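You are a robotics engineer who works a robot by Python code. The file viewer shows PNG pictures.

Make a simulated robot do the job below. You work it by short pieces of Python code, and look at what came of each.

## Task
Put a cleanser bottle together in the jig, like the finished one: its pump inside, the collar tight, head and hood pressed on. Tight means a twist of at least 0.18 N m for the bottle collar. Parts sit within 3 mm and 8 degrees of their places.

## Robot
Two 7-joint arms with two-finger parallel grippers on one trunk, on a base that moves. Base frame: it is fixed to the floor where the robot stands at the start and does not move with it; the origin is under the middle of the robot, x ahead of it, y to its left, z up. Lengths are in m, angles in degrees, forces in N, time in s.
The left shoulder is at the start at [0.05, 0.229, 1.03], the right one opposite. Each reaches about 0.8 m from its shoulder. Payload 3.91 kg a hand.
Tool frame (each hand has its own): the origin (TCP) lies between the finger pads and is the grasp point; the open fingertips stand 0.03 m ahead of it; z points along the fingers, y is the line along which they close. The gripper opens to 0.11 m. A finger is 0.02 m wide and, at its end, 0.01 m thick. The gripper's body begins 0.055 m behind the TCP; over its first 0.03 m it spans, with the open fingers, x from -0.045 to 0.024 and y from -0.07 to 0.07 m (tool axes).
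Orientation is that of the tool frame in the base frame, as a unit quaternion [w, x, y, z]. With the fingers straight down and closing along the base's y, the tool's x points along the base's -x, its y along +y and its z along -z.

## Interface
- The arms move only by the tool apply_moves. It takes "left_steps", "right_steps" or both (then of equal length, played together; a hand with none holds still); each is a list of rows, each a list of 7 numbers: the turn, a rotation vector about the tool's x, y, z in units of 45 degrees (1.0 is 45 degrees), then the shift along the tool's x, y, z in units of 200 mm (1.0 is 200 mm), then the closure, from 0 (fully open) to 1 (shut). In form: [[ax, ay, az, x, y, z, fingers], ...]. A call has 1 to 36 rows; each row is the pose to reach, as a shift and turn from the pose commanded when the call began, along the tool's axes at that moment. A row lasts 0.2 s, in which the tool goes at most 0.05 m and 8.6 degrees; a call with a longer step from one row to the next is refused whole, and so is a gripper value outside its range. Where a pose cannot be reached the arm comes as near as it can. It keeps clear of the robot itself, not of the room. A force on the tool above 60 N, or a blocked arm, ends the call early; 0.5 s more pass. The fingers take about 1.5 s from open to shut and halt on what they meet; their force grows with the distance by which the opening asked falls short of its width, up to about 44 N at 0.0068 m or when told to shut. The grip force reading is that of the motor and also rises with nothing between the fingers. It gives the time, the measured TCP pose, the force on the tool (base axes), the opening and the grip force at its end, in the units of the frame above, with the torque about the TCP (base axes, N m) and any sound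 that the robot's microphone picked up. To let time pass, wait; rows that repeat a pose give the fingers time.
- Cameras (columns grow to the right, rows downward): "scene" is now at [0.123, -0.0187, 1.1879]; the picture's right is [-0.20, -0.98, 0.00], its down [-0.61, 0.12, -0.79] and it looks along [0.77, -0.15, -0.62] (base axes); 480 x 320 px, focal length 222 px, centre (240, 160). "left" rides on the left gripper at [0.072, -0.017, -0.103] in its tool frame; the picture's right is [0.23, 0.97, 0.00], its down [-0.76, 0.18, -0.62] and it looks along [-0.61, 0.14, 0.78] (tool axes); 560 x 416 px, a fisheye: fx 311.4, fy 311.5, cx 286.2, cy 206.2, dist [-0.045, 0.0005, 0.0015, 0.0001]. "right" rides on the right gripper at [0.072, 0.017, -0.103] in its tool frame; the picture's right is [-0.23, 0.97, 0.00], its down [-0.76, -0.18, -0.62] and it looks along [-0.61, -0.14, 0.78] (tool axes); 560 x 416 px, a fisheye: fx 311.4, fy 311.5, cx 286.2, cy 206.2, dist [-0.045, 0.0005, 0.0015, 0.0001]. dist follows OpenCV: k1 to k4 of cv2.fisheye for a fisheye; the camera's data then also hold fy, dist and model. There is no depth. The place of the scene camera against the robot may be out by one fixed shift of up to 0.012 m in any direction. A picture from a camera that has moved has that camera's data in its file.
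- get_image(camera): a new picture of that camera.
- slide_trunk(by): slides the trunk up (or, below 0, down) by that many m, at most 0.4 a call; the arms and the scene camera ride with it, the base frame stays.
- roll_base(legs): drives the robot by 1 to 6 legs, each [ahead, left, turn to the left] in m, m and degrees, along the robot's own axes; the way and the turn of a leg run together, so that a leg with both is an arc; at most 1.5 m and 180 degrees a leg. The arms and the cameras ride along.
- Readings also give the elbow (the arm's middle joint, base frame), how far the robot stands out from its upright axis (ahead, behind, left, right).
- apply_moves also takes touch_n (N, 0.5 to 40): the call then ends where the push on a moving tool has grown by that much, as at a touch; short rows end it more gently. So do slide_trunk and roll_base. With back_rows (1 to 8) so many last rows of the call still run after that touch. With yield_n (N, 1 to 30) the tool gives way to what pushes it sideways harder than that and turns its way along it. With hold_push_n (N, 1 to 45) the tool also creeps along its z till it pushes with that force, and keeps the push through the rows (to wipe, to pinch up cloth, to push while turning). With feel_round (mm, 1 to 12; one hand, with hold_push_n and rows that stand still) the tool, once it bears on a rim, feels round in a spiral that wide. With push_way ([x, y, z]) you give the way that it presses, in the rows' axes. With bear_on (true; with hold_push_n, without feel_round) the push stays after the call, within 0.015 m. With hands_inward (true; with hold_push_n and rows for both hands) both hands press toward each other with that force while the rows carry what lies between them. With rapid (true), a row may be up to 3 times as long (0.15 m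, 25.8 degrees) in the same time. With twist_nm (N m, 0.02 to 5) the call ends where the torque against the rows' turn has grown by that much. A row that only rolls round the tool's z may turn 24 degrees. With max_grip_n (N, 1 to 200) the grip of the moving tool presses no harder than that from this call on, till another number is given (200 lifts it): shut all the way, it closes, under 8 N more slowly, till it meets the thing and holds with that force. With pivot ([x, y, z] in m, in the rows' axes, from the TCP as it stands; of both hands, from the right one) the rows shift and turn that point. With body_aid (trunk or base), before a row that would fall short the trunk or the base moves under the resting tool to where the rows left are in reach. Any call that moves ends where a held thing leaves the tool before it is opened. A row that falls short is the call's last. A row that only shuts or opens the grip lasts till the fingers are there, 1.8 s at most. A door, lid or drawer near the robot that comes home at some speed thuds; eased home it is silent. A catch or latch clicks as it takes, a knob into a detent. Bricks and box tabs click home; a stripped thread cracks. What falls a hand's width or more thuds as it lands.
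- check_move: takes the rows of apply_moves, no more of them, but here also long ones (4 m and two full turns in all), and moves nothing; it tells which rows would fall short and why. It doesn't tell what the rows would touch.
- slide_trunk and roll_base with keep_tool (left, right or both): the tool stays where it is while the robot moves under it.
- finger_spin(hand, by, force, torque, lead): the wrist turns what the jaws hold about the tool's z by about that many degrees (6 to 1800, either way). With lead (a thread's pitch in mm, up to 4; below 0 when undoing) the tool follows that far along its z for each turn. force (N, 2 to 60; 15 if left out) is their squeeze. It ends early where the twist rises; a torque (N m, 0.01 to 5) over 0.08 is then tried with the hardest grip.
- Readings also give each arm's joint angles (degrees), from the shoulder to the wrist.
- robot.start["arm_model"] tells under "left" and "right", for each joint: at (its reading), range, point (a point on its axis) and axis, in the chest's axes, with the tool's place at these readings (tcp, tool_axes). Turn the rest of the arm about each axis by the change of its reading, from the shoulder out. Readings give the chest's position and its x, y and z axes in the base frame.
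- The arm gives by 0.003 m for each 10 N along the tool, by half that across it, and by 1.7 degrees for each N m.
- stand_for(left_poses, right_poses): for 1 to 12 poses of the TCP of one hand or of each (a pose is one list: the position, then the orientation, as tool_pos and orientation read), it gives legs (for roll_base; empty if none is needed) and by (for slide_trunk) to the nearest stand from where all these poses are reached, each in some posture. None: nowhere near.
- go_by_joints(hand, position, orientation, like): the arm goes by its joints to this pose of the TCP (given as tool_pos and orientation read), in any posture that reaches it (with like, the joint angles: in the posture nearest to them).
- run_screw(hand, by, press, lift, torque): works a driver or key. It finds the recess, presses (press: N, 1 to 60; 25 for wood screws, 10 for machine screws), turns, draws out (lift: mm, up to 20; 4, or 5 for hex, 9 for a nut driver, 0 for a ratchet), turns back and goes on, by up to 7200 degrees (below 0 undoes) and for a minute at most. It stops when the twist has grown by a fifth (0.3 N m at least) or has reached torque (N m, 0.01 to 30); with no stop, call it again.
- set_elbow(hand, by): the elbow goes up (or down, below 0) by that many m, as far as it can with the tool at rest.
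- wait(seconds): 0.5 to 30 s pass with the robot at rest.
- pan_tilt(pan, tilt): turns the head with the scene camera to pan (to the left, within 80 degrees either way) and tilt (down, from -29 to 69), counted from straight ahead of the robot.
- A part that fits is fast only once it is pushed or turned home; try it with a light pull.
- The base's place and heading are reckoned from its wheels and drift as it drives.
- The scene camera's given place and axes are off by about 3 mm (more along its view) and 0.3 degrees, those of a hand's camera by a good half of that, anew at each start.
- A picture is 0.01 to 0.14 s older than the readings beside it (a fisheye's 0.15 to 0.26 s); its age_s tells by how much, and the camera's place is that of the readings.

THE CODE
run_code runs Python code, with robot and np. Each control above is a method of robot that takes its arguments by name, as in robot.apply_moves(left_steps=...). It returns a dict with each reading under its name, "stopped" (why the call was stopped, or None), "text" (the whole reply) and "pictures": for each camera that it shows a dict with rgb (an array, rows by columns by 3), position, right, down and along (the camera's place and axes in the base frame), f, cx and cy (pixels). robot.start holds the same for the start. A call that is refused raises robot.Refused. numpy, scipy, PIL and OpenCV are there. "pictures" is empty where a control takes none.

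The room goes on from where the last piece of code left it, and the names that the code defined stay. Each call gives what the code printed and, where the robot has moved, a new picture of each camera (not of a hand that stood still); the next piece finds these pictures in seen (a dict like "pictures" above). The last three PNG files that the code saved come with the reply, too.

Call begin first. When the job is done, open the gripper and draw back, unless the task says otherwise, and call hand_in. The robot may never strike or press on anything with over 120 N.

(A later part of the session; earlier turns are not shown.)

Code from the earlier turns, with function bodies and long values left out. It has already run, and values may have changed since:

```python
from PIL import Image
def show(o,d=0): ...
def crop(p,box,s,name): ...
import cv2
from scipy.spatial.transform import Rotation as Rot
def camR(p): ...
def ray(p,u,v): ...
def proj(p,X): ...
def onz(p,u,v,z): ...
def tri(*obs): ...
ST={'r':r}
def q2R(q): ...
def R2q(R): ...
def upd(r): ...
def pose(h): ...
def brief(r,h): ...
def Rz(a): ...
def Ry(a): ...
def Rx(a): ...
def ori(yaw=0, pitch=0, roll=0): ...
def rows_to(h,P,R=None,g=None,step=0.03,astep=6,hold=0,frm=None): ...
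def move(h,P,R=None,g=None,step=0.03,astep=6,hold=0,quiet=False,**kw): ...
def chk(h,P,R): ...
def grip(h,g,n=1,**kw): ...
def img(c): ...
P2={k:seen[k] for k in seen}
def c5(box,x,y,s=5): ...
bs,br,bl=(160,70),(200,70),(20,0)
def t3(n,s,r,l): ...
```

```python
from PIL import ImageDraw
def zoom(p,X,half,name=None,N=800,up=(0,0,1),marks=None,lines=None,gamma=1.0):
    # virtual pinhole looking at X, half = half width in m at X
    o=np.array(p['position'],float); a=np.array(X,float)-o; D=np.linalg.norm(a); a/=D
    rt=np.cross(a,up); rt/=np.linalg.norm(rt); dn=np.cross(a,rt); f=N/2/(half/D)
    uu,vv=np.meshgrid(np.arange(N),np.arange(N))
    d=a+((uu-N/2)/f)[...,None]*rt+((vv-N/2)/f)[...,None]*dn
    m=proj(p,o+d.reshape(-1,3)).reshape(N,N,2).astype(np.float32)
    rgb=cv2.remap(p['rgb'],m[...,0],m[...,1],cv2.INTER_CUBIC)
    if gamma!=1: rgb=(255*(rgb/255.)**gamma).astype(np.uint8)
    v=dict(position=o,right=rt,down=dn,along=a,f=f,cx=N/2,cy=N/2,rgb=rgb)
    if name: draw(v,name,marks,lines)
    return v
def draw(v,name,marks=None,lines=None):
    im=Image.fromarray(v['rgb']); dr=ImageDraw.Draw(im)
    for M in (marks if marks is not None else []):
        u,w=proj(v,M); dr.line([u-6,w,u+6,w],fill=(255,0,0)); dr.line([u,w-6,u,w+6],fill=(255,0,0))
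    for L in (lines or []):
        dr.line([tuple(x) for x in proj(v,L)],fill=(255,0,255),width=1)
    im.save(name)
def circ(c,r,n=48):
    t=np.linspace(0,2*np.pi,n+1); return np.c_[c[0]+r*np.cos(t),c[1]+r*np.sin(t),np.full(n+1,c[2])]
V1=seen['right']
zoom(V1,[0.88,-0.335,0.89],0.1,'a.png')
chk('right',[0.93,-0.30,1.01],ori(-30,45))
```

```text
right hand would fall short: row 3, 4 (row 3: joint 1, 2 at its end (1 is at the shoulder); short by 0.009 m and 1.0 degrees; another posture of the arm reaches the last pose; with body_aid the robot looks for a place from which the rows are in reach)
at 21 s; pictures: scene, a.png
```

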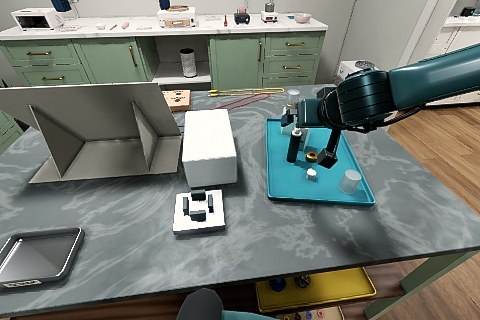

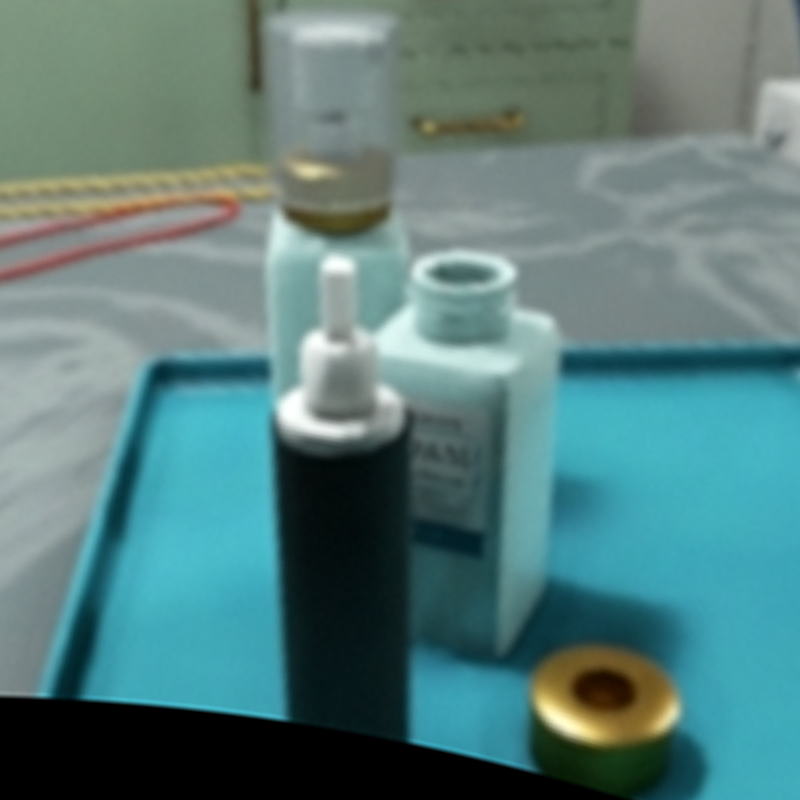

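```python
from scipy.optimize import least_squares
AM=robot.start['arm_model']
def chest():
    r=ST['r']; return np.array(r['chest position'],float),np.array(r['chest axes'],float)
def fk(h,J,full=False):
    m=AM[h]; R=np.eye(3); t=np.zeros(3); pts=[]
    for j in range(7):
        a=np.array(m['axis'][j],float); a/=np.linalg.norm(a); p=np.array(m['point'][j],float)
        pts.append(R@p+t)
        Rj=Rot.from_rotvec(a*np.radians(J[j]-m['at'][j])).as_matrix()
        t=R@(p-Rj@p)+t; R=R@Rj
    P=R@np.array(m['tcp'])+t; Rt=R@np.array(m['tool_axes'],float).T
    c,A=chest(); A=A.T
    if full: return c+A@P,A@Rt,[c+A@x for x in pts]
    return c+A@P,A@Rt
for h in('left','right'):
    P,R_=fk(h,ST['r'][h+'_joint angles']); print(P,pose(h)[0],Rot.from_matrix(R_.T@pose(h)[1]).as_rotvec(degrees=True))
print(chest())
def ik(h,P,R,J0,w=0.0005):
    rg=np.array(AM[h]['range'],float); lo,hi=rg[:,0]+2,rg[:,1]-2; J0=np.clip(J0,lo+.01,hi-.01)
    def res(J):
        p,r=fk(h,J); return np.r_[(p-P)*1000,Rot.from_matrix(r.T@R).as_rotvec(degrees=True)*3,w*(J-J0)]
    s=least_squares(res,J0,bounds=(lo,hi),max_nfev=60)
    e=res(s.x); return s.x,np.linalg.norm(e[:3]),np.linalg.norm(e[3:6])/3
def iks(h,P,R,n=12,seed=0):
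    rg=np.array(AM[h]['range'],float); rs=np.random.RandomState(seed); out=[]
    for i in range(n):
        J,ep,er=ik(h,np.array(P,float),R,rs.uniform(rg[:,0],rg[:,1]))
        if ep<1 and er<0.5: out.append((round(float(np.min(np.minimum(J-rg[:,0],rg[:,1]-J))),0),J.round(0),fk(h,J,True)[2][3].round(3)))
    out.sort(key=lambda x:-x[0])
    for o in out[:6]: print('  ',o)
    return out
```

```text
[0.7486 0.0581 1.2635] [0.7506 0.0583 1.2635] [ 0.0609 -0.0234  0.0401]
[ 0.7393 -0.2699  1.0205] [ 0.7396 -0.2687  1.0209] [ 0.1346 -0.0295 -0.0721]
(array([0.2685, 0.0371, 1.1301]), array([[ 0.9874, -0.1585,  0.0002],
       [ 0.1585,  0.9874,  0.    ],
       [-0.0002,  0.0001,  1.    ]]))
at 21 s; pictures: none, as the robot has not moved
```

```python
import time
t0=time.time()
print('R jig down'); iks('right',[0.745,0.01,0.98],ori(20,0),10)
print('R pump down'); iks('right',[0.848,-0.308,0.94],ori(-10,0),10)
print('R bottle 30'); iks('right',[0.904,-0.366,0.89],ori(-30,30),10)
print('L view'); iks('left',[0.88,-0.25,1.0],ori(-50,55),10)
print(time.time()-t0)
```

```text
R jig down
   (26.0, array([ 102.,    3., -100.,   75.,  -76.,   85., -139.]), array([ 0.582, -0.242,  1.194]))
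   (23.0, array([  96.,    4.,  -90.,   75.,  -85.,   92., -138.]), array([ 0.587, -0.246,  1.16 ]))
   (15.0, array([  88.,    3.,  -79.,   75.,  -95.,  100., -138.]), array([ 0.589, -0.242,  1.121]))
   (3.0, array([  76.,   -1.,  -62.,   75., -113.,  112., -141.]), array([ 0.584, -0.22 ,  1.063]))
   (2.0, array([  75.,   -2.,  -61.,   75.,   66., -113.,   39.]), array([ 0.584, -0.219,  1.06 ]))
   (2.0, array([  75.,   -2.,  -61.,   75.,   66., -113.,   39.]), array([ 0.584, -0.219,  1.06 ]))
R pump down
   (14.0, array([  94.,   24., -101.,   46.,  -81.,   86., -158.]), array([ 0.551, -0.351,  1.147]))
   (11.0, array([  78.,   21.,  -57.,   46., -118.,  101., -161.]), array([ 0.553, -0.339,  1.079]))
   (8.0, array([  75.,  -15.,   49.,   46.,  -53., -104.,  -20.]), array([ 0.585, -0.177,  1.067]))
   (5.0, array([ 71., -10.,  30.,  46., 146., 110., 166.]), array([ 0.58 , -0.202,  1.044]))
   (5.0, array([108., -12., 142.,  46.,  42.,  72., 163.]), array([ 0.582, -0.19 ,  1.208]))
   (3.0, array([  69.,   -6.,   21.,   46.,  -24., -112.,  -10.]), array([ 0.577, -0.217,  1.037]))
R bottle 30
   (35.0, array([  92.,   29., -112.,   55., -102.,   55., -124.]), array([ 0.537, -0.374,  1.132]))
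   (34.0, array([ 58.,  17., -26.,  55.,  17., -81.,  31.]), array([ 0.529, -0.318,  0.987]))
   (25.0, array([  68.,   27.,  -57.,   55., -139.,   74., -136.]), array([ 0.525, -0.363,  1.033]))
   (25.0, array([ 55.,   2.,   3.,  55., -10., -82.,  16.]), array([ 0.541, -0.253,  0.969]))
   (23.0, array([  67.,   26.,  -55.,   55., -141.,   74., -137.]), array([ 0.525, -0.361,  1.029]))
   (7.0, array([ 63., -16.,  45.,  55., -46., -72.,  -3.]), array([ 0.566, -0.168,  1.008]))
L view
   (13.0, array([  86.,  -10.,  -86.,   47., -118.,   39., -154.]), array([0.64 , 0.135, 1.108]))
   (13.0, array([  84.,  -10.,  -83.,   47., -120.,   40., -155.]), array([0.639, 0.135, 1.101]))
   (12.0, array([  93.,  -11., -102.,   47., -104.,   31., -149.]), array([0.639, 0.133, 1.143]))
   (12.0, array([ 80., -11., -74.,  47.,  53., -44.,  22.]), array([0.635, 0.131, 1.083]))
   (10.0, array([ 75., -13., -64.,  47.,  45., -47.,  17.]), array([0.628, 0.125, 1.064]))
   (5.0, array([  72.,  -15.,  -55.,   47., -142.,   50., -167.]), array([0.62 , 0.117, 1.049]))
13.172648191452026
at 21 s; pictures: none, as the robot has not moved
```

```python
r=move('right',[0.66,-0.36,1.22],ori(-20,15))
J,ep,er=ik('right',np.array([0.70,-0.38,1.2]),ori(-25,15),np.array([110,25,-100,70,-70,90,-140.])); print(J,ep,er)
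r=upd(robot.go_by_joints(hand='right',position=[0.70,-0.38,1.2],orientation=R2q(ori(-25,15)),like=[float(x) for x in J])); brief(r,'right')
```

```text
t 23.4 stop: None | pos [0.661, -0.3631, 1.2205] q [0.129, 0.172, 0.976, -0.021] F [0.7, 0.4, 0.1] T [0.03, -0.01, -0.01] w 0.1099 gf 0.1 
   J [-20.7, 131.8, 43.6, 90.9, -59.4, 90.7, -141.4] elbow [0.3363, -0.432, 1.3256]
   > right joints allow a turn about the tool's z of: [320.0, -30.0]
   > stops so far: 1
[ 129.1885   53.0337  -99.5491   84.0355  -79.8864  103.8566 -134.2507] 2.58177173915294e-06 8.006000038921451e-07
Traceback (most recent call last):
  File "code15", line 4, in <module>
    r=upd(robot.go_by_joints(hand='right',position=[0.70,-0.38,1.2],orientation=R2q(ori(-25,15)),like=[float(x) for x in J])); brief(r,'right')
          ~~~~~~~~~~~~~~~~~~^^^^^^^^^^^^^^^^^^^^^^^^^^^^^^^^^^^^^^^^^^^^^^^^^^^^^^^^^^^^^^^^^^^^^^^^^^^^^^^^^^^^^^^^^^^^^^^^
Refused: it found no way there; nothing moved
at 23 s; pictures: scene, right
```

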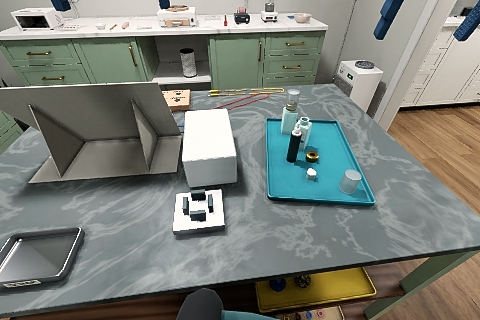

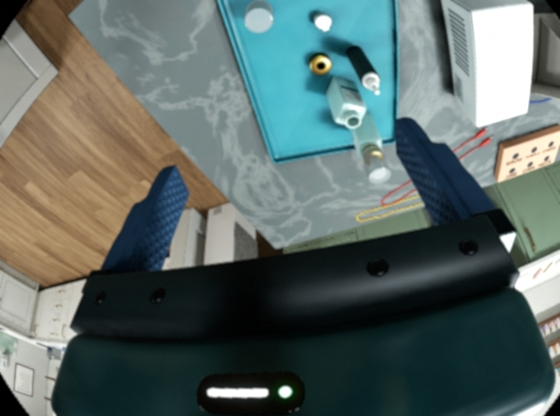

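```python
Jc=np.array(ST['r']['right_joint angles'])
for J in ([-20,95,15,90,-80,90,-141],[30,90,-35,90,-80,90,-141],[80,85,-85,90,-80,90,-141],[110,60,-100,80,-80,95,-138]):
    P,R_,pts=fk('right',J,True); print(J,P,R_[:,2],R_[:,0],pts[3])
```

```text
[-20, 95, 15, 90, -80, 90, -141] [ 0.541  -0.547   0.9398] [-0.0745  0.1032 -0.9919] [-0.6766  0.7255  0.1262] [ 0.2617 -0.5061  1.1531]
[30, 90, -35, 90, -80, 90, -141] [ 0.5334 -0.5383  0.9152] [-0.0573  0.185  -0.9811] [-0.6568  0.7331  0.1767] [ 0.2523 -0.5063  1.1278]
[80, 85, -85, 90, -80, 90, -141] [ 0.5621 -0.5122  0.9109] [-0.0713  0.1942 -0.9784] [-0.7176  0.6713  0.1855] [ 0.279  -0.5076  1.1231]
[110, 60, -100, 80, -80, 95, -138] [ 0.7081 -0.4355  1.0454] [ 0.0634  0.0383 -0.9972] [-0.8549  0.5178 -0.0345] [ 0.4016 -0.4782  1.1852]
at 23 s; pictures: none, as the robot has not moved
```

```python
W=[[-20,105,50,90,-75,105,-141],[20,92,10,90,-78,108,-141],[70,85,-42,90,-78,108,-141],[110,70,-80,85,-78,108,-138],[125,45,-100,75,-75,100,-138]]
prev=Jc
for J in W:
    zs=[fk('right',prev+(np.array(J)-prev)*s)[0][2] for s in np.linspace(0,1,9)]
    P,R_,pts=fk('right',J,True); print(J,P,R_[:,2],R_[:,0],pts[3],min(zs)); prev=np.array(J,float)
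```

```text
[-20, 105, 50, 90, -75, 105, -141] [ 0.585  -0.4976  1.1771] [ 0.2321 -0.0019 -0.9727] [-0.7919  0.5804 -0.1901] [ 0.2789 -0.4959  1.2144] 1.1770574289910698
[20, 92, 10, 90, -78, 108, -141] [ 0.5419 -0.5394  1.1167] [ 0.223   0.1301 -0.9661] [-0.715   0.6955 -0.0714] [ 0.2461 -0.505   1.1497] 1.116685521633788
[70, 85, -42, 90, -78, 108, -141] [ 0.5721 -0.5117  1.0878] [ 0.1819  0.2131 -0.96  ] [-0.7782  0.628  -0.0081] [ 0.2755 -0.5076  1.1297] 1.0877645329595016
[110, 70, -80, 85, -78, 108, -138] [ 0.6453 -0.4538  1.1381] [ 0.1732  0.1421 -0.9746] [-0.8474  0.5259 -0.0739] [ 0.351  -0.4964  1.1754] 1.0877645329595016
[125, 45, -100, 75, -75, 100, -138] [ 0.743  -0.3442  1.187 ] [ 0.2051 -0.0146 -0.9786] [-0.9134  0.3566 -0.1967] [ 0.4398 -0.4303  1.2604] 1.138111517695712
at 23 s; pictures: none, as the robot has not moved
```

```python
def goj(h,J):
    P,R_=fk(h,J)
    r=upd(robot.go_by_joints(hand=h,position=[float(x) for x in P],orientation=R2q(R_),like=[float(x) for x in J])); brief(r,h); return r
for J in W:
    try: goj('right',J)
    except robot.Refused as e: print('refused',J,e); break
```

```text
t 24.9 stop: None | pos [0.5851, -0.4979, 1.1766] q [0.112, 0.302, 0.946, 0.035] F [0.5, 0.0, 0.1] T [0.0, 0.02, -0.02] w 0.1099 gf 0.0 
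   J [-15.3, 105.8, 43.9, 90.3, -73.6, 103.5, -141.4] elbow [0.2765, -0.4959, 1.2195]
   > stops so far: 1
t 26.9 stop: None | pos [0.5416, -0.5384, 1.1166] q [0.081, 0.371, 0.92, 0.1] F [0.3, 0.2, 0.6] T [0.0, 0.05, 0.0] w 0.1099 gf 0.1 
   J [17.5, 90.4, 14.2, 90.6, -79.6, 109.5, -140.3] elbow [0.2499, -0.504, 1.1406]
   > stops so far: 1
t 29.1 stop: None | pos [0.5714, -0.5109, 1.0878] q [0.052, 0.33, 0.933, 0.133] F [-0.3, 0.1, 0.2] T [0.01, -0.02, 0.02] w 0.1099 gf 0.1 
   J [62.3, 85.0, -34.3, 90.6, -78.5, 108.0, -140.9] elbow [0.271, -0.5086, 1.1306]
   > stops so far: 1
t 31.0 stop: None | pos [0.6478, -0.4542, 1.1418] q [0.065, 0.268, 0.957, 0.094] F [0.6, 0.0, -0.4] T [0.04, 0.02, -0.01] w 0.1099 gf 0.0 
   J [105.4, 69.4, -73.6, 84.5, -79.6, 109.9, -137.9] elbow [0.3573, -0.4963, 1.1716]
   > stops so far: 1
t 32.5 stop: None | pos [0.7435, -0.3445, 1.1905] q [0.102, 0.182, 0.978, 0.01] F [-1.1, 0.6, 0.8] T [0.02, 0.0, -0.02] w 0.1099 gf 0.1 
   J [123.4, 44.8, -97.1, 74.5, -76.6, 101.6, -137.6] elbow [0.4456, -0.4302, 1.2558]
   > stops so far: 1
at 32 s; pictures: scene, right
```

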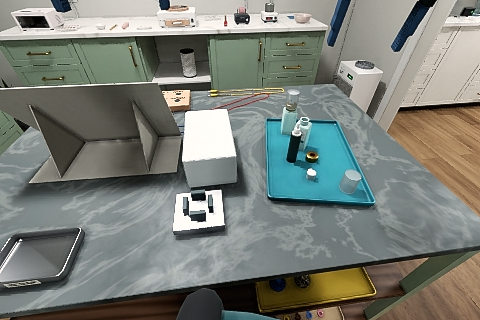

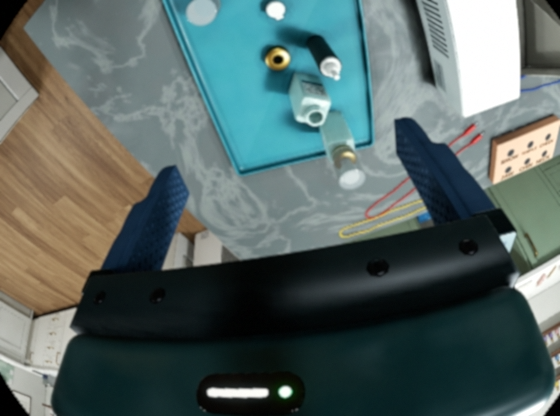

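```python
P=[0.965,-0.335,1.02];R_=ori(-40,45)
chk('right',P,R_)
r=move('right',P,R_)
V2=img('right')
zoom(V2,[0.992,-0.361,0.90],0.09,'a.png')
```

```text
every row is in reach
t 35.0 stop: None | pos [0.9656, -0.3324, 1.0224] q [0.36, 0.316, 0.868, -0.131] F [-0.5, -0.2, -0.4] T [-0.04, -0.04, 0.02] w 0.1099 gf 0.0 
   J [99.1, 15.4, -108.8, 42.5, -113.0, 63.3, -112.4] elbow [0.5678, -0.3085, 1.17]
   > right joints allow a turn about the tool's z of: [290.0, -60.0]
   > stops so far: 1
at 35 s; pictures: scene, right, a.png
```

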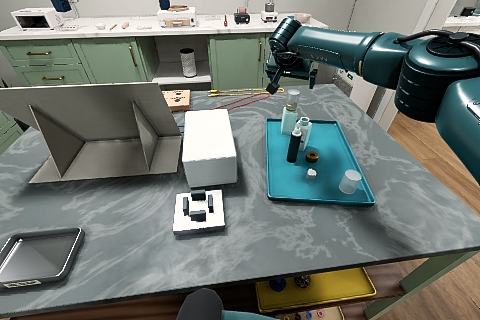

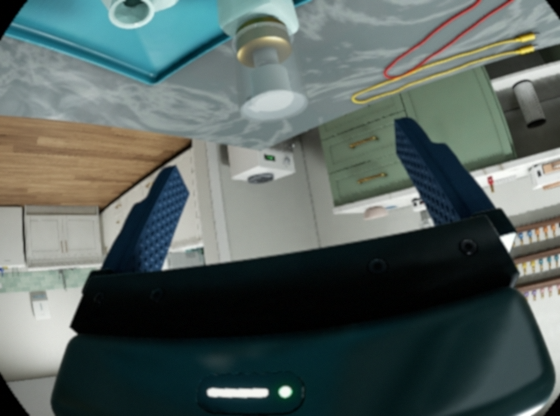

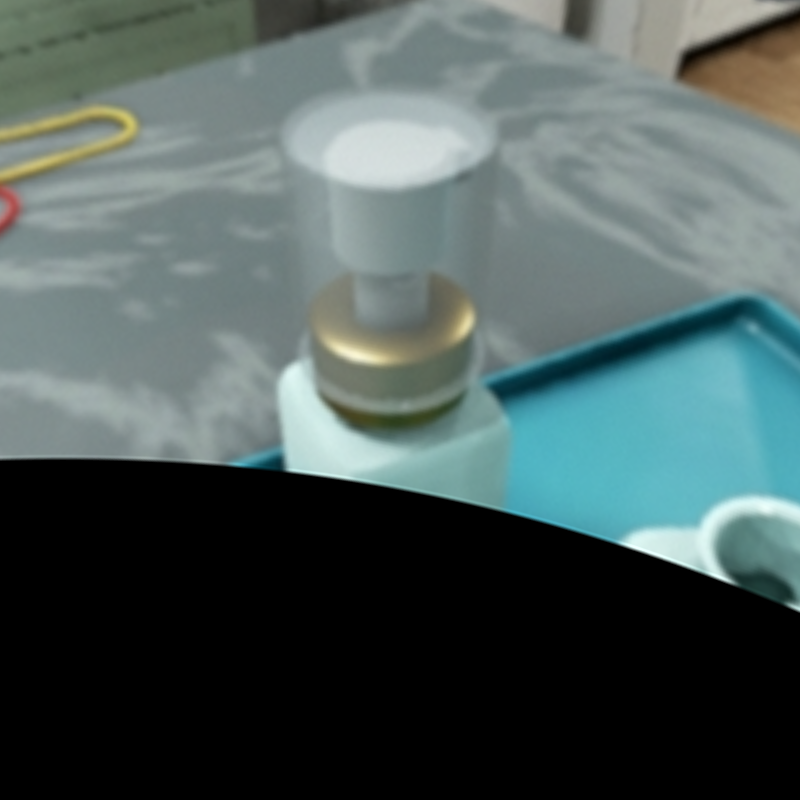

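```python
P=[0.93,-0.44,1.02];R_=ori(25,32)
chk('right',P,R_)
r=move('right',P,R_)
V3=img('right')
zoom(V3,[0.97,-0.361,0.88],0.11,'a.png')
```

```text
right hand would fall short: row 5, 6, 7, 8 (row 5: joint 7 at its end (1 is at the shoulder); short by 0.006 m and 4.0 degrees; no clear posture reaches the last pose from here; it does with the base 0.1 m ahead and 0.0 to the left; it does with the tool turned by [-23.0, -11.0, -16.0] degrees about the base axes; with body_aid the robot looks for a place from which the rows are in reach)
t 36.7 stop: None | pos [0.946, -0.3948, 1.0189] q [0.323, 0.015, 0.946, -0.019] F [-0.3, 0.5, 0.3] T [-0.01, -0.01, 0.02] w 0.1099 gf 0.1 
   J [96.2, 31.7, -96.3, 44.5, -90.1, 54.3, -172.9] elbow [0.5308, -0.3844, 1.1567]
   > right hand out of reach, approached as far as the arm can: row 8 (row 8: joint 7 at its end (1 is at the shoulder); short by 0.011 m and 6.0 degrees)
   > right joints allow a turn about the tool's z of: [340.0, 0.0]
   > stops so far: 1
at 37 s; pictures: scene, right, a.png
```

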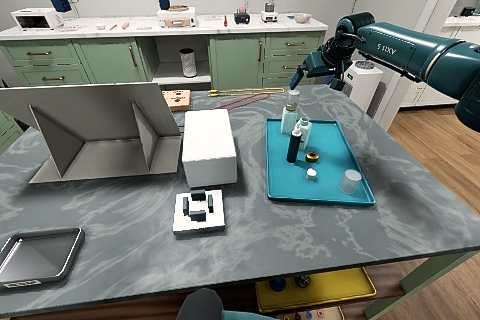

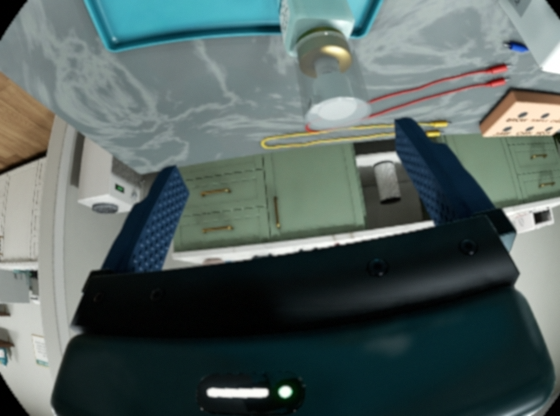

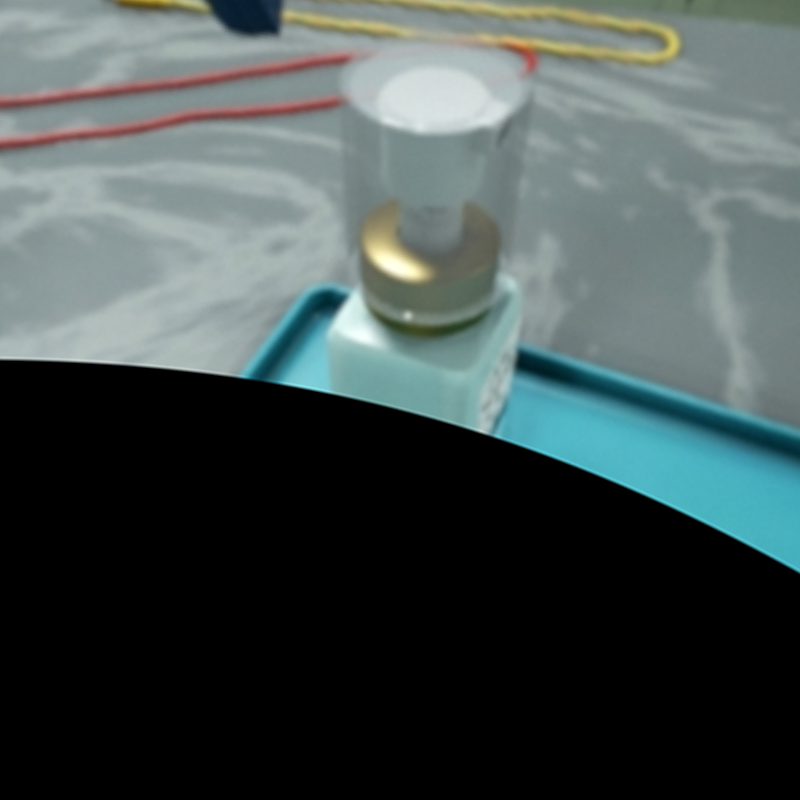

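```python
def go(h,P,R=None,**kw):
    if R is None: R=pose(h)[1]
    rows=rows_to(h,P,R,step=0.04,astep=7)
    t=robot.check_move(**{h+'_steps':rows[:36]})['text']
    if 'every row is in reach' not in t: raise RuntimeError(t)
    return move(h,P,R,**kw)
r=move('right',[0.90,-0.36,1.03],ori(-15,25))
r=go('right',[0.87,-0.345,1.0],ori(-15,5),hold=1)
V4=img('right')
zoom(V4,[0.88,-0.345,0.89],0.075,'a.png')
```

```text
t 38.1 stop: None | pos [0.9007, -0.3596, 1.0296] q [0.214, 0.13, 0.968, -0.029] F [-0.3, 0.0, 0.1] T [0.03, 0.0, 0.0] w 0.1099 gf 0.1 
   J [103.0, 30.9, -102.7, 53.1, -89.5, 70.0, -150.8] elbow [0.5245, -0.3804, 1.1871]
   > right joints allow a turn about the tool's z of: [320.0, -20.0]
   > stops so far: 1
t 39.5 stop: None | pos [0.8685, -0.3435, 0.9996] q [0.042, 0.129, 0.991, -0.008] F [-0.4, 0.6, -0.4] T [0.01, 0.0, 0.05] w 0.1099 gf 0.1 
   J [99.2, 22.3, -101.4, 36.2, -80.5, 87.7, -160.9] elbow [0.5537, -0.3451, 1.1751]
   > right joints allow a turn about the tool's z of: [330.0, -10.0]
   > stops so far: 1
at 39 s; pictures: scene, right, a.png
```

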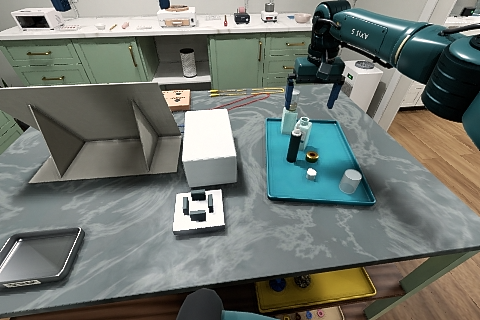

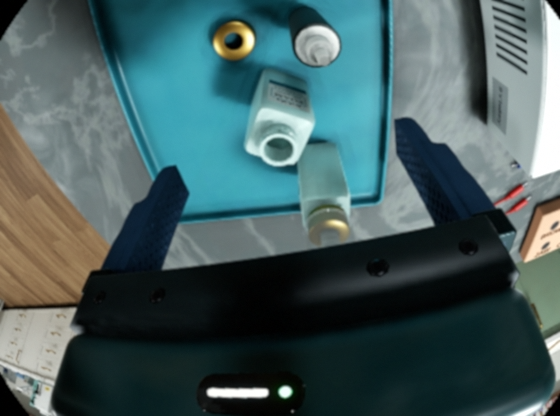

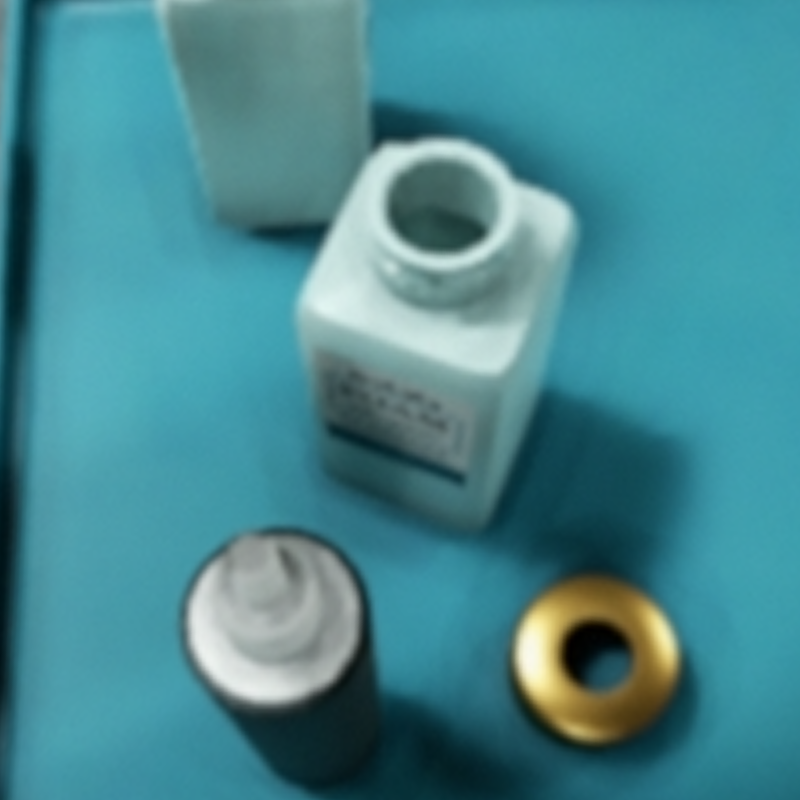

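```python
r=go('right',[0.865,-0.345,1.02],ori(-100,0),hold=1)
V5=img('right')
r=go('right',[0.85,-0.33,1.02],ori(-190,0),hold=1)
V6=img('right')
Z4=zoom(V4,[0.87,-0.345,0.89],0.075,'a.png',up=(1,0,0))
Z5=zoom(V5,[0.87,-0.345,0.89],0.075,'b.png',up=(1,0,0))
Z6=zoom(V6,[0.87,-0.345,0.89],0.075,'c.png',up=(1,0,0))
```

```text
t 43.1 stop: None | pos [0.8678, -0.3462, 1.0214] q [0.0, 0.768, 0.641, 0.001] F [0.1, -0.2, 0.0] T [0.0, 0.01, -0.02] w 0.1099 gf 0.1 
   J [99.7, 14.8, -101.7, 19.9, -78.1, 95.5, -84.3] elbow [0.5711, -0.3038, 1.1737]
   > right joints allow a turn about the tool's z of: [250.0, -90.0]
   > stops so far: 1
t 46.4 stop: None | pos [0.8489, -0.3314, 1.02] q [0.0, 0.996, -0.088, 0.002] F [-0.5, 0.5, -0.3] T [-0.02, -0.01, 0.01] w 0.1099 gf 0.1 
   J [103.8, 23.2, -107.2, 40.5, -73.2, 91.9, 16.6] elbow [0.5457, -0.3453, 1.1912]
   > right joints allow a turn about the tool's z of: [160.0, -190.0]
   > stops so far: 1
at 46 s; pictures: scene, right, a.png, b.png, c.png
```

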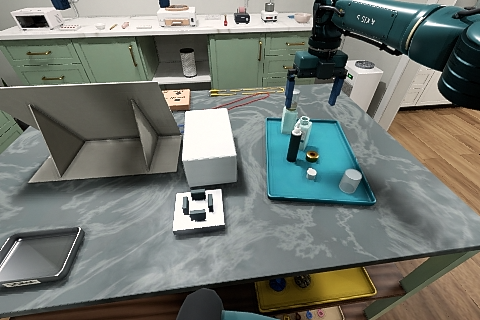

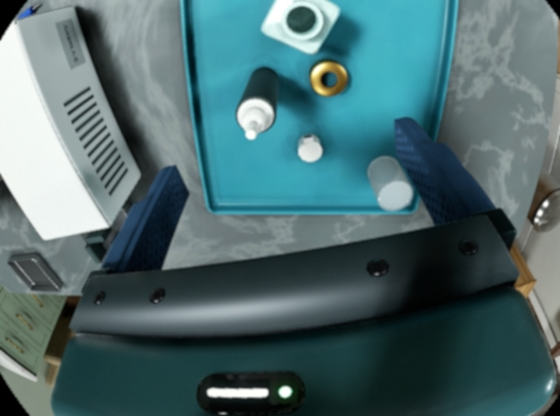

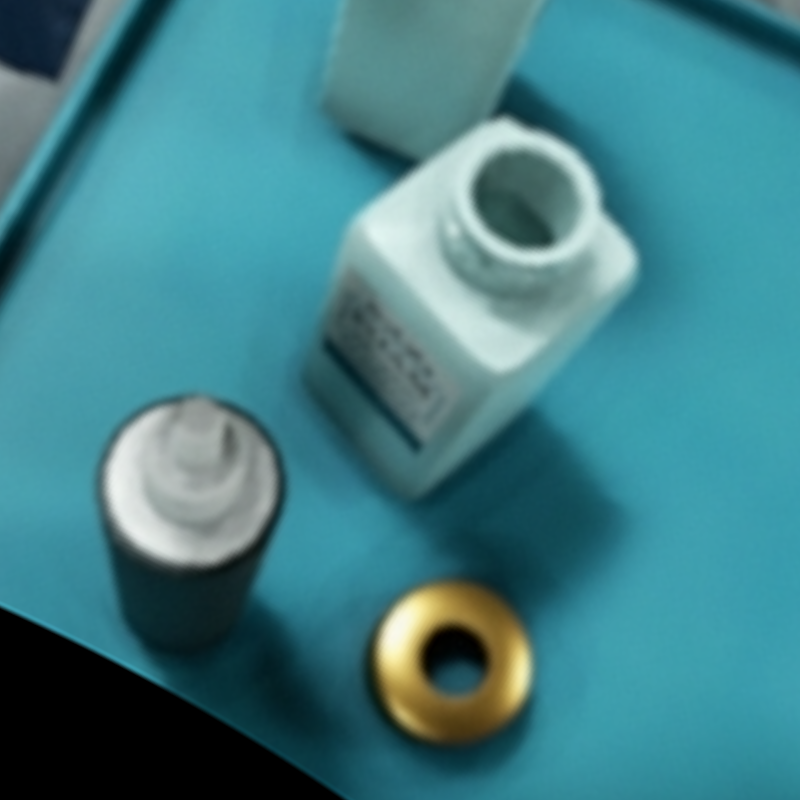

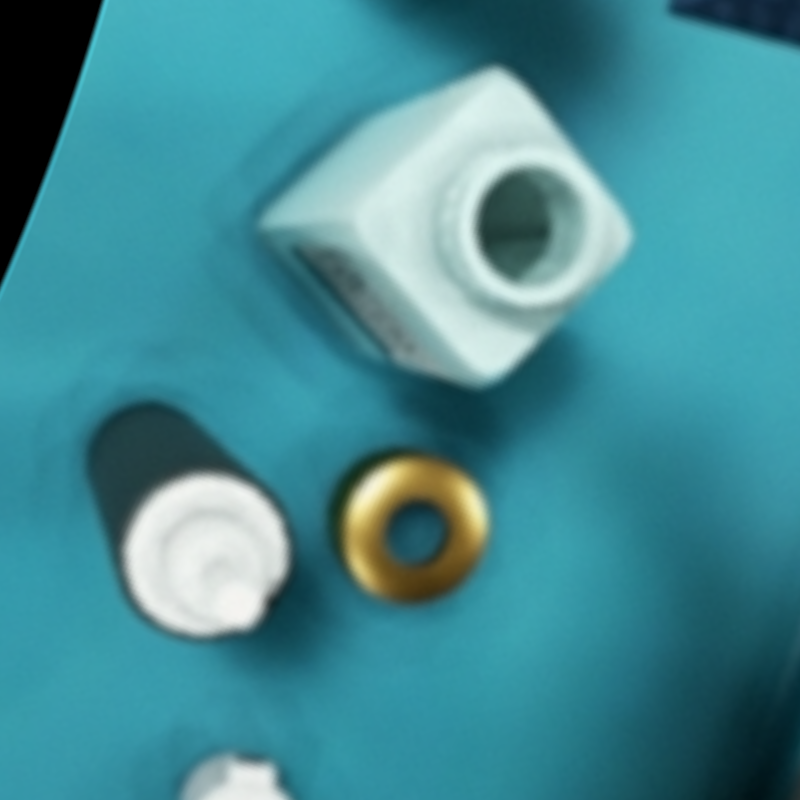

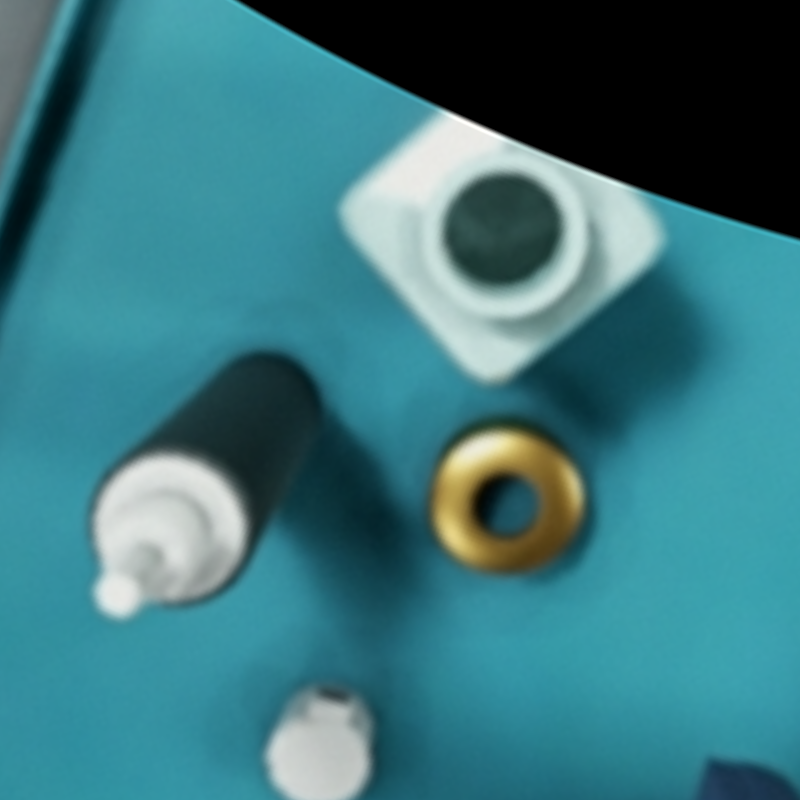

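```python
Z1=zoom(V1,[0.88,-0.335,0.89],0.1)
F=dict(neck=[(Z4,528,198),(Z5,532,227),(Z6,504,231),(Z1,465,272)],
 collar=[(Z4,455,660),(Z5,416,533),(Z6,507,505),(Z1,604,688)],
 flange=[(Z4,192,484),(Z5,207,554),(Z6,170,527),(Z1,341,412)],
 tip=[(Z4,200,417),(Z5,240,605),(Z6,118,594),(Z1,339,262)])
for k,o in F.items(): print(k,tri(*o),tri(*o[:3]))
SRC={id(Z4):V4,id(Z5):V5,id(Z6):V6,id(Z1):V1}
def corr(p,x):
    q=dict(p); C=camR(p); q['position']=np.array(p['position'])+C@x[:3]
    C2=C@Rot.from_rotvec(x[3:6]).as_matrix(); q['right'],q['down'],q['along']=C2.T; return q
OB=[]
for i,(k,o) in enumerate(F.items()):
    for z,u,v in o:
        a,d=ray(z,u,v); OB.append((i,SRC[id(z)],proj(SRC[id(z)],a+d)))
X0=np.array([tri(*o)[0] for o in F.values()])
def res(x):
    X=x[6:].reshape(-1,3)
    return np.r_[np.concatenate([(proj(corr(p,x),X[i])-uv)/0.7 for i,p,uv in OB]),x[:3]/0.002,x[3:6]/0.003]
s=least_squares(res,np.r_[np.zeros(6),X0.ravel()],x_scale=0.001); print(s.x[:3],np.degrees(s.x[3:6]),s.x[6:].reshape(-1,3),s.fun.round(1))
```

```text
neck (array([ 0.9025, -0.3636,  0.9118]), [0.001, 0.0013, 0.0006, 0.0003]) (array([ 0.9025, -0.3636,  0.9116]), [0.0011, 0.0012, 0.0005])
collar (array([ 0.8303, -0.3684,  0.8253]), [0.0018, 0.0008, 0.0015, 0.0003]) (array([ 0.8304, -0.3682,  0.8259]), [0.0019, 0.0007, 0.0014])
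flange (array([ 0.848 , -0.3062,  0.9074]), [0.0013, 0.0011, 0.0024, 0.0005]) (array([ 0.848 , -0.306 ,  0.9069]), [0.0014, 0.0012, 0.0022])
tip (array([ 0.8481, -0.3064,  0.9416]), [0.0011, 0.0011, 0.0022, 0.0007]) (array([ 0.8482, -0.3062,  0.9416]), [0.0014, 0.0012, 0.002])
[ 0.0015  0.0005 -0.0007] [-0.0139 -0.0534 -0.0296] [[ 0.903  -0.3638  0.9123]
 [ 0.8307 -0.3685  0.8254]
 [ 0.8483 -0.3061  0.9078]
 [ 0.8485 -0.3063  0.9421]] [-1.  -0.8  0.5  1.1 -2.2 -0.2 -0.8  0.2  1.1 -0.7 -0.2  0.3  0.4 -0.6 -0.6  0.5  0.4  0.7  0.2 -1.4  1.3  1.  -0.7 -0.1  0.1  0.3  0.4 -1.4  1.2
  0.9 -0.4  0.2  0.8  0.3 -0.4 -0.1 -0.3 -0.2]
at 46 s; pictures: none, as the robot has not moved
```

```python
CX={'right':s.x[:6].copy(),'left':np.zeros(6)}
def cimg(c): 
    p=img(c); return corr(p,CX[c]) if c in CX else p
for n in ('V1','V2','V3','V4','V5','V6'): globals()['C'+n[1]]=corr(globals()[n],CX['right'])
def plane(p,C,e1,e2,half,N=600,grid=0.01,gamma=1):
    # picture right = e1, picture up = e2
    g=(np.arange(N)-N/2)/(N/2)*half; a,b=np.meshgrid(g,-g)
    X=np.array(C)+a[...,None]*np.array(e1)+b[...,None]*np.array(e2)
    m=proj(p,X.reshape(-1,3)).reshape(N,N,2).astype(np.float32)
    rgb=cv2.remap(p['rgb'],m[...,0],m[...,1],cv2.INTER_CUBIC)
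    if gamma!=1: rgb=(255*(rgb/255.)**gamma).astype(np.uint8)
    im=Image.fromarray(rgb); dr=ImageDraw.Draw(im,'RGBA')
    if grid:
        k=int(half/grid+1e-6)
        for i in range(-k,k+1):
            t=N/2+i*grid/half*N/2; col=(255,0,0,150) if i==0 else (255,255,0,70)
            dr.line([t,0,t,N],fill=col); dr.line([0,t,N,t],fill=col)
            dr.text((t+2,2),'%d'%round(i*grid*1000),fill=(255,0,0,255)); dr.text((2,t+2),'%d'%round(-i*grid*1000),fill=(255,0,0,255))
    return im
def ortho(p,C,half,yaw=0,**k): return plane(p,C,Rz(yaw)@[0,-1,0],Rz(yaw)@[1,0,0],half,**k)
def side(p,C,half,**k):
    a=np.array(C)-p['position']; a[2]=0; a/=np.linalg.norm(a)
    return plane(p,C,np.cross(a,[0,0,1]),[0,0,1],half,**k)
def tile(ims,name,cols=None):
    cols=cols or len(ims); w,h=ims[0].size; rows=(len(ims)+cols-1)//cols
    T=Image.new('RGB',(w*cols,h*rows))
    for i,m in enumerate(ims): T.paste(m,((i%cols)*w,(i//cols)*h))
    T.save(name)
tile([ortho(c,[0.903,-0.3638,0.892],0.04,yaw=-48,N=500) for c in (C4,C5,C6)]+[ortho(c,[0.903,-0.3638,0.912],0.02,yaw=-48,N=500,grid=.005) for c in (C4,C5,C6)],'a.png',3)
tile([side(C1,[0.8484,-0.3062,0.92],0.03,grid=.005),side(C1,[0.903,-0.3638,0.86],0.06)],'b.png')
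Xf=tri((C2,275,103),(C3,336,109)); print(Xf)
tile([side(c,[*Xf[0][:2],0.93],0.05,N=500) for c in (C1,C2,C3)],'c.png')
```

```text
(array([ 1.0015, -0.3658,  0.9553]), [0.0021, 0.0021])
at 46 s; pictures: a.png, b.png, c.png
```

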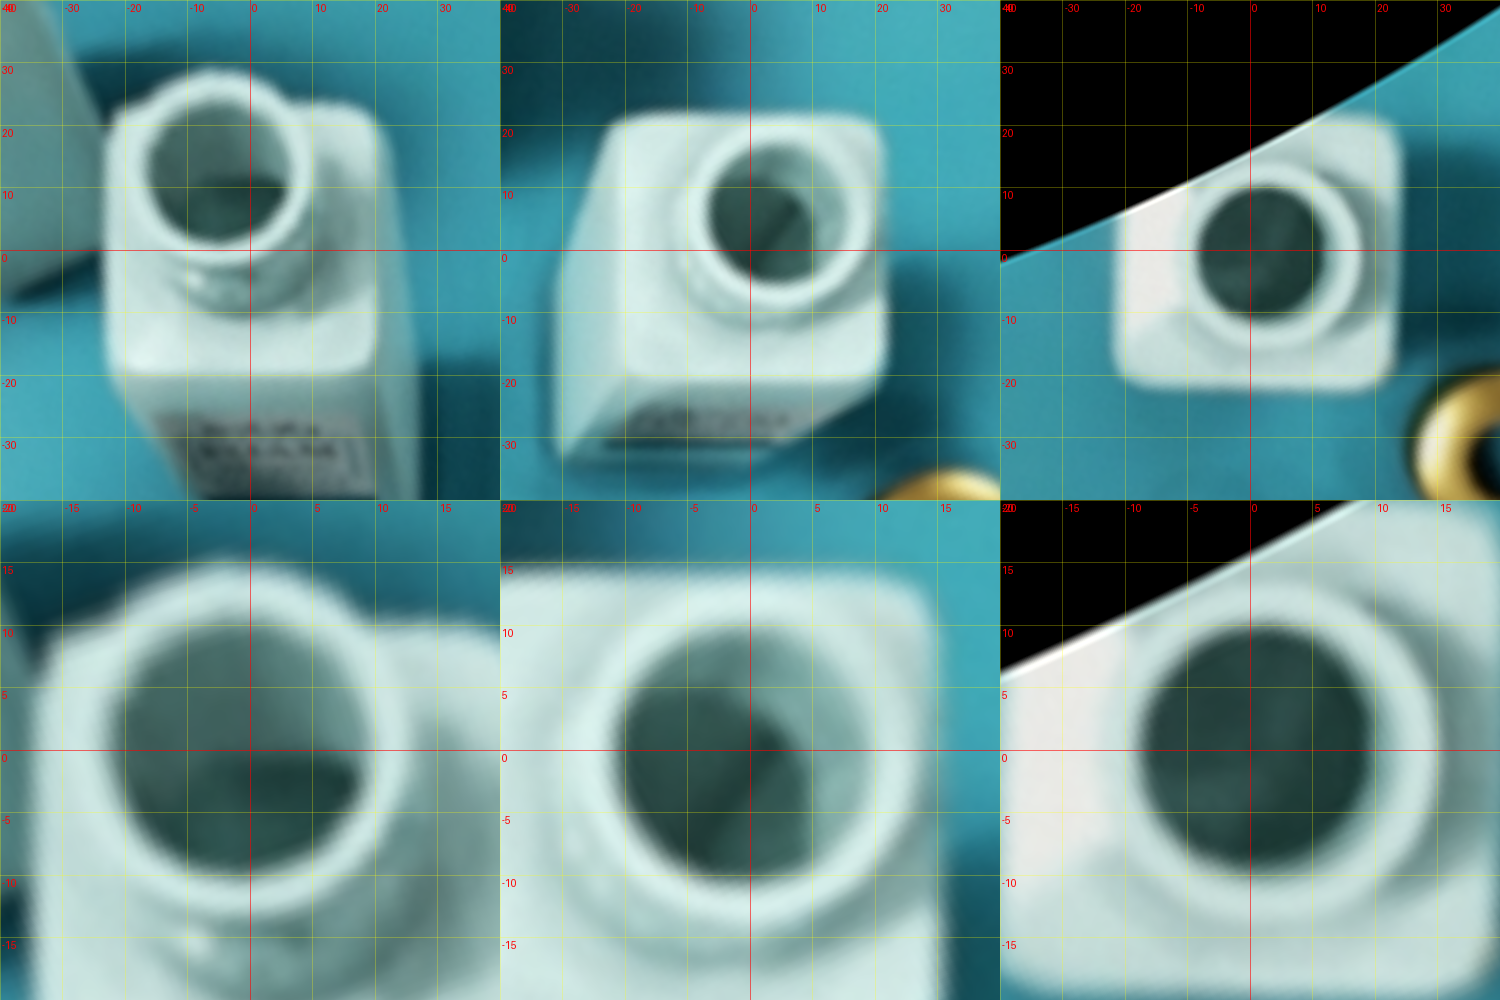

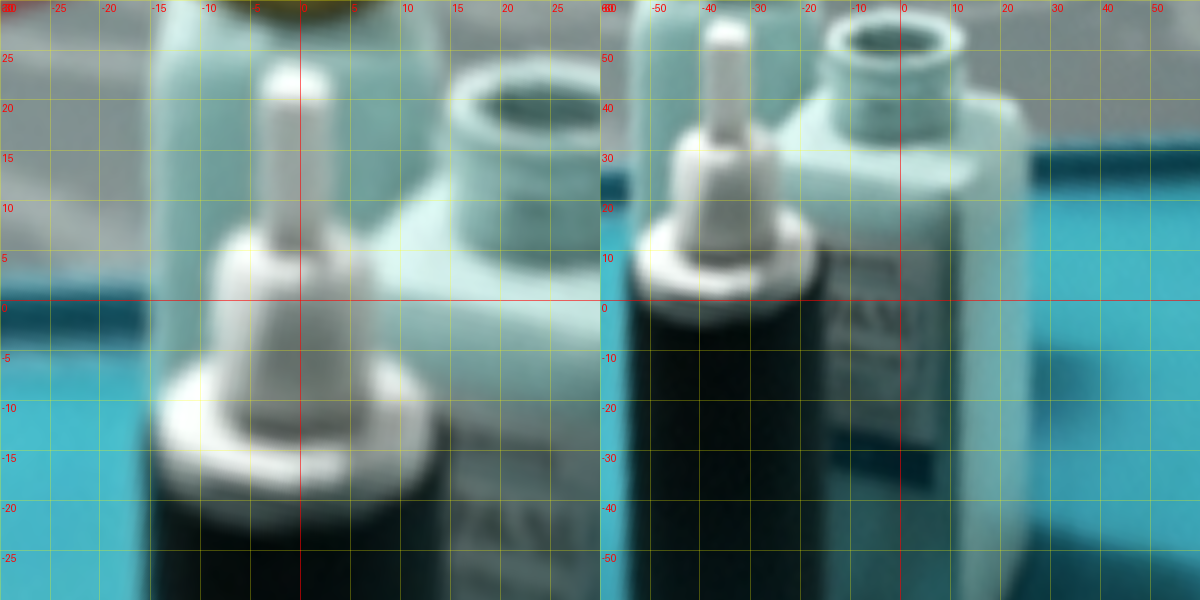

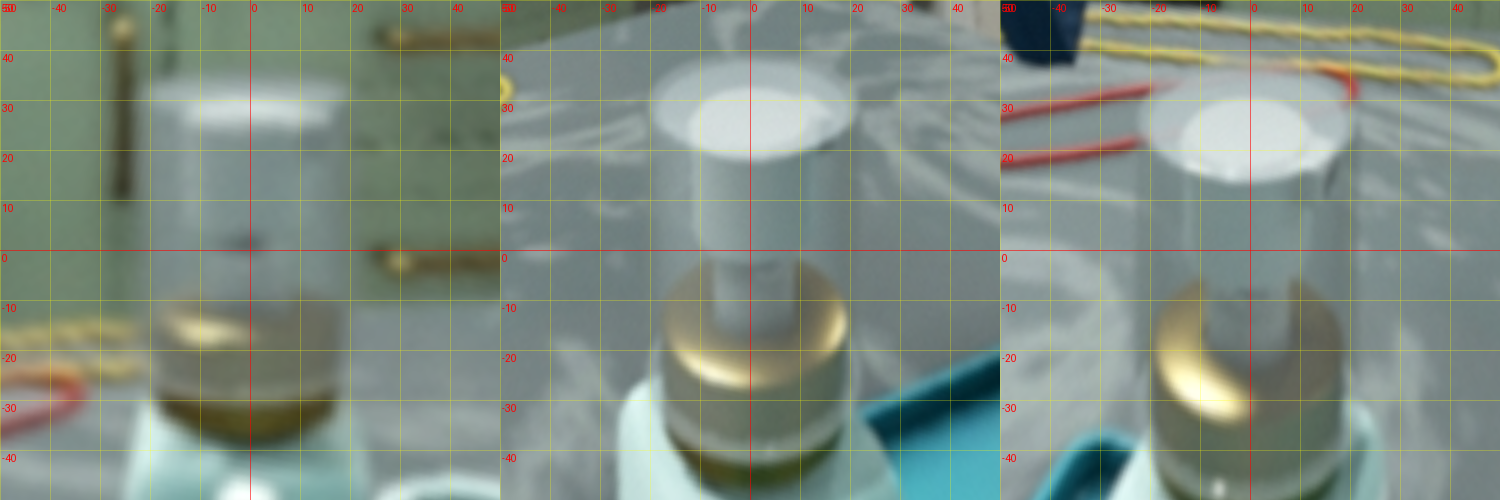

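```python
r=go('left',[0.70,0.30,1.12],ori(-60,20))
r=go('right',[0.74,-0.2,1.03],ori(-190,0))
r=go('right',[0.715,0.01,0.97],ori(-190,0),hold=2)
robot.wait(seconds=0.5); J1=cimg('right')
r=go('right',[0.735,-0.01,0.95],ori(-100,0),hold=2)
robot.wait(seconds=0.5); J2=cimg('right')
r=go('right',[0.755,0.005,0.95],ori(-10,0),hold=2)
robot.wait(seconds=0.5); J3=cimg('right')
tile([ortho(c,[0.748,0.012,0.845],0.06,yaw=-9,N=600) for c in (J1,J2,J3)],'a.png',3)
```

```text
Traceback (most recent call last):
  File "code25", line 2, in <module>
    r=go('left',[0.70,0.30,1.12],ori(-60,20))
  File "code21", line 6, in go
    if 'every row is in reach' not in t: raise RuntimeError(t)
                                         ^^^^^^^^^^^^^^^^^^^^^
RuntimeError: left hand would fall short: row 7, 8 (row 7: joint 6, 7 at its end (1 is at the shoulder); short by 0.006 m and 1.0 degrees; another posture of the arm reaches the last pose; with body_aid the robot looks for a place from which the rows are in reach)
at 46 s; pictures: scene
```

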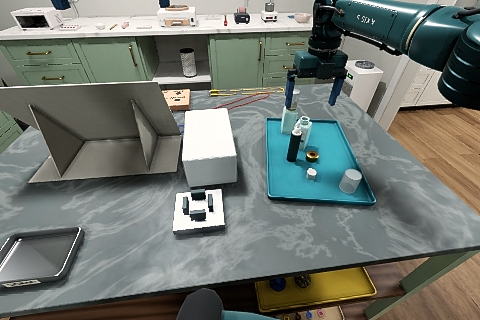

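```python
for P,y,pt in (([0.735,0.12,0.97],-90,50),([0.70,0.11,0.97],-65,50),([0.68,0.09,0.97],-50,50)):
    print(P,y,pt); iks('left',P,ori(y,pt),10)
```

```text
[0.735, 0.12, 0.97] -90 50
   (34.0, array([ 91.,  64., -98., 110., -54.,  46., 127.]), array([0.548, 0.498, 1.128]))
   (34.0, array([ 39.,  49., -30., 110.,  97., -76., -40.]), array([0.534, 0.457, 0.976]))
   (5.0, array([ -43.,  142.,   16.,  110., -158.,  -33., -113.]), array([0.566, 0.408, 1.296]))
[0.7, 0.11, 0.97] -65 50
   (12.0, array([ 32.,  57., -31., 132.,  72., -62.,  -0.]), array([0.502, 0.488, 0.986]))
   (12.0, array([ -41.,  129.,   24.,  132., -127.,    6., -132.]), array([0.537, 0.464, 1.267]))
   (3.0, array([  18.,    3.,    6.,  132.,   48., -112.,  -28.]), array([0.473, 0.252, 0.841]))
   (2.0, array([  90.,   70.,  -98.,  132., -103.,   34., -170.]), array([0.521, 0.517, 1.125]))
   (2.0, array([  90.,   70.,  -98.,  132., -103.,   34., -170.]), array([0.521, 0.517, 1.125]))
   (2.0, array([  90.,   70.,  -98.,  132., -103.,   34., -170.]), array([0.521, 0.517, 1.125]))
[0.68, 0.09, 0.97] -50 50
   (3.0, array([  42.,   57.,  -47.,  141., -132.,   65., -147.]), array([0.525, 0.482, 1.002]))
   (3.0, array([  86.,   65.,  -95.,  141., -135.,   49., -128.]), array([0.546, 0.499, 1.116]))
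   (3.0, array([ 30.,  48., -33., 141.,  48., -74.,  25.]), array([0.511, 0.457, 0.952]))
   (3.0, array([ -48.,  131.,   34.,  141., -155.,   31.,  -91.]), array([0.558, 0.452, 1.256]))
   (3.0, array([  14.,    7.,   -7.,  141.,   34., -104.,   -9.]), array([0.452, 0.275, 0.834]))
   (3.0, array([  23.,   39.,  -24.,  141., -134.,   82., -163.]), array([0.496, 0.422, 0.908]))
at 46 s; pictures: none, as the robot has not moved
```

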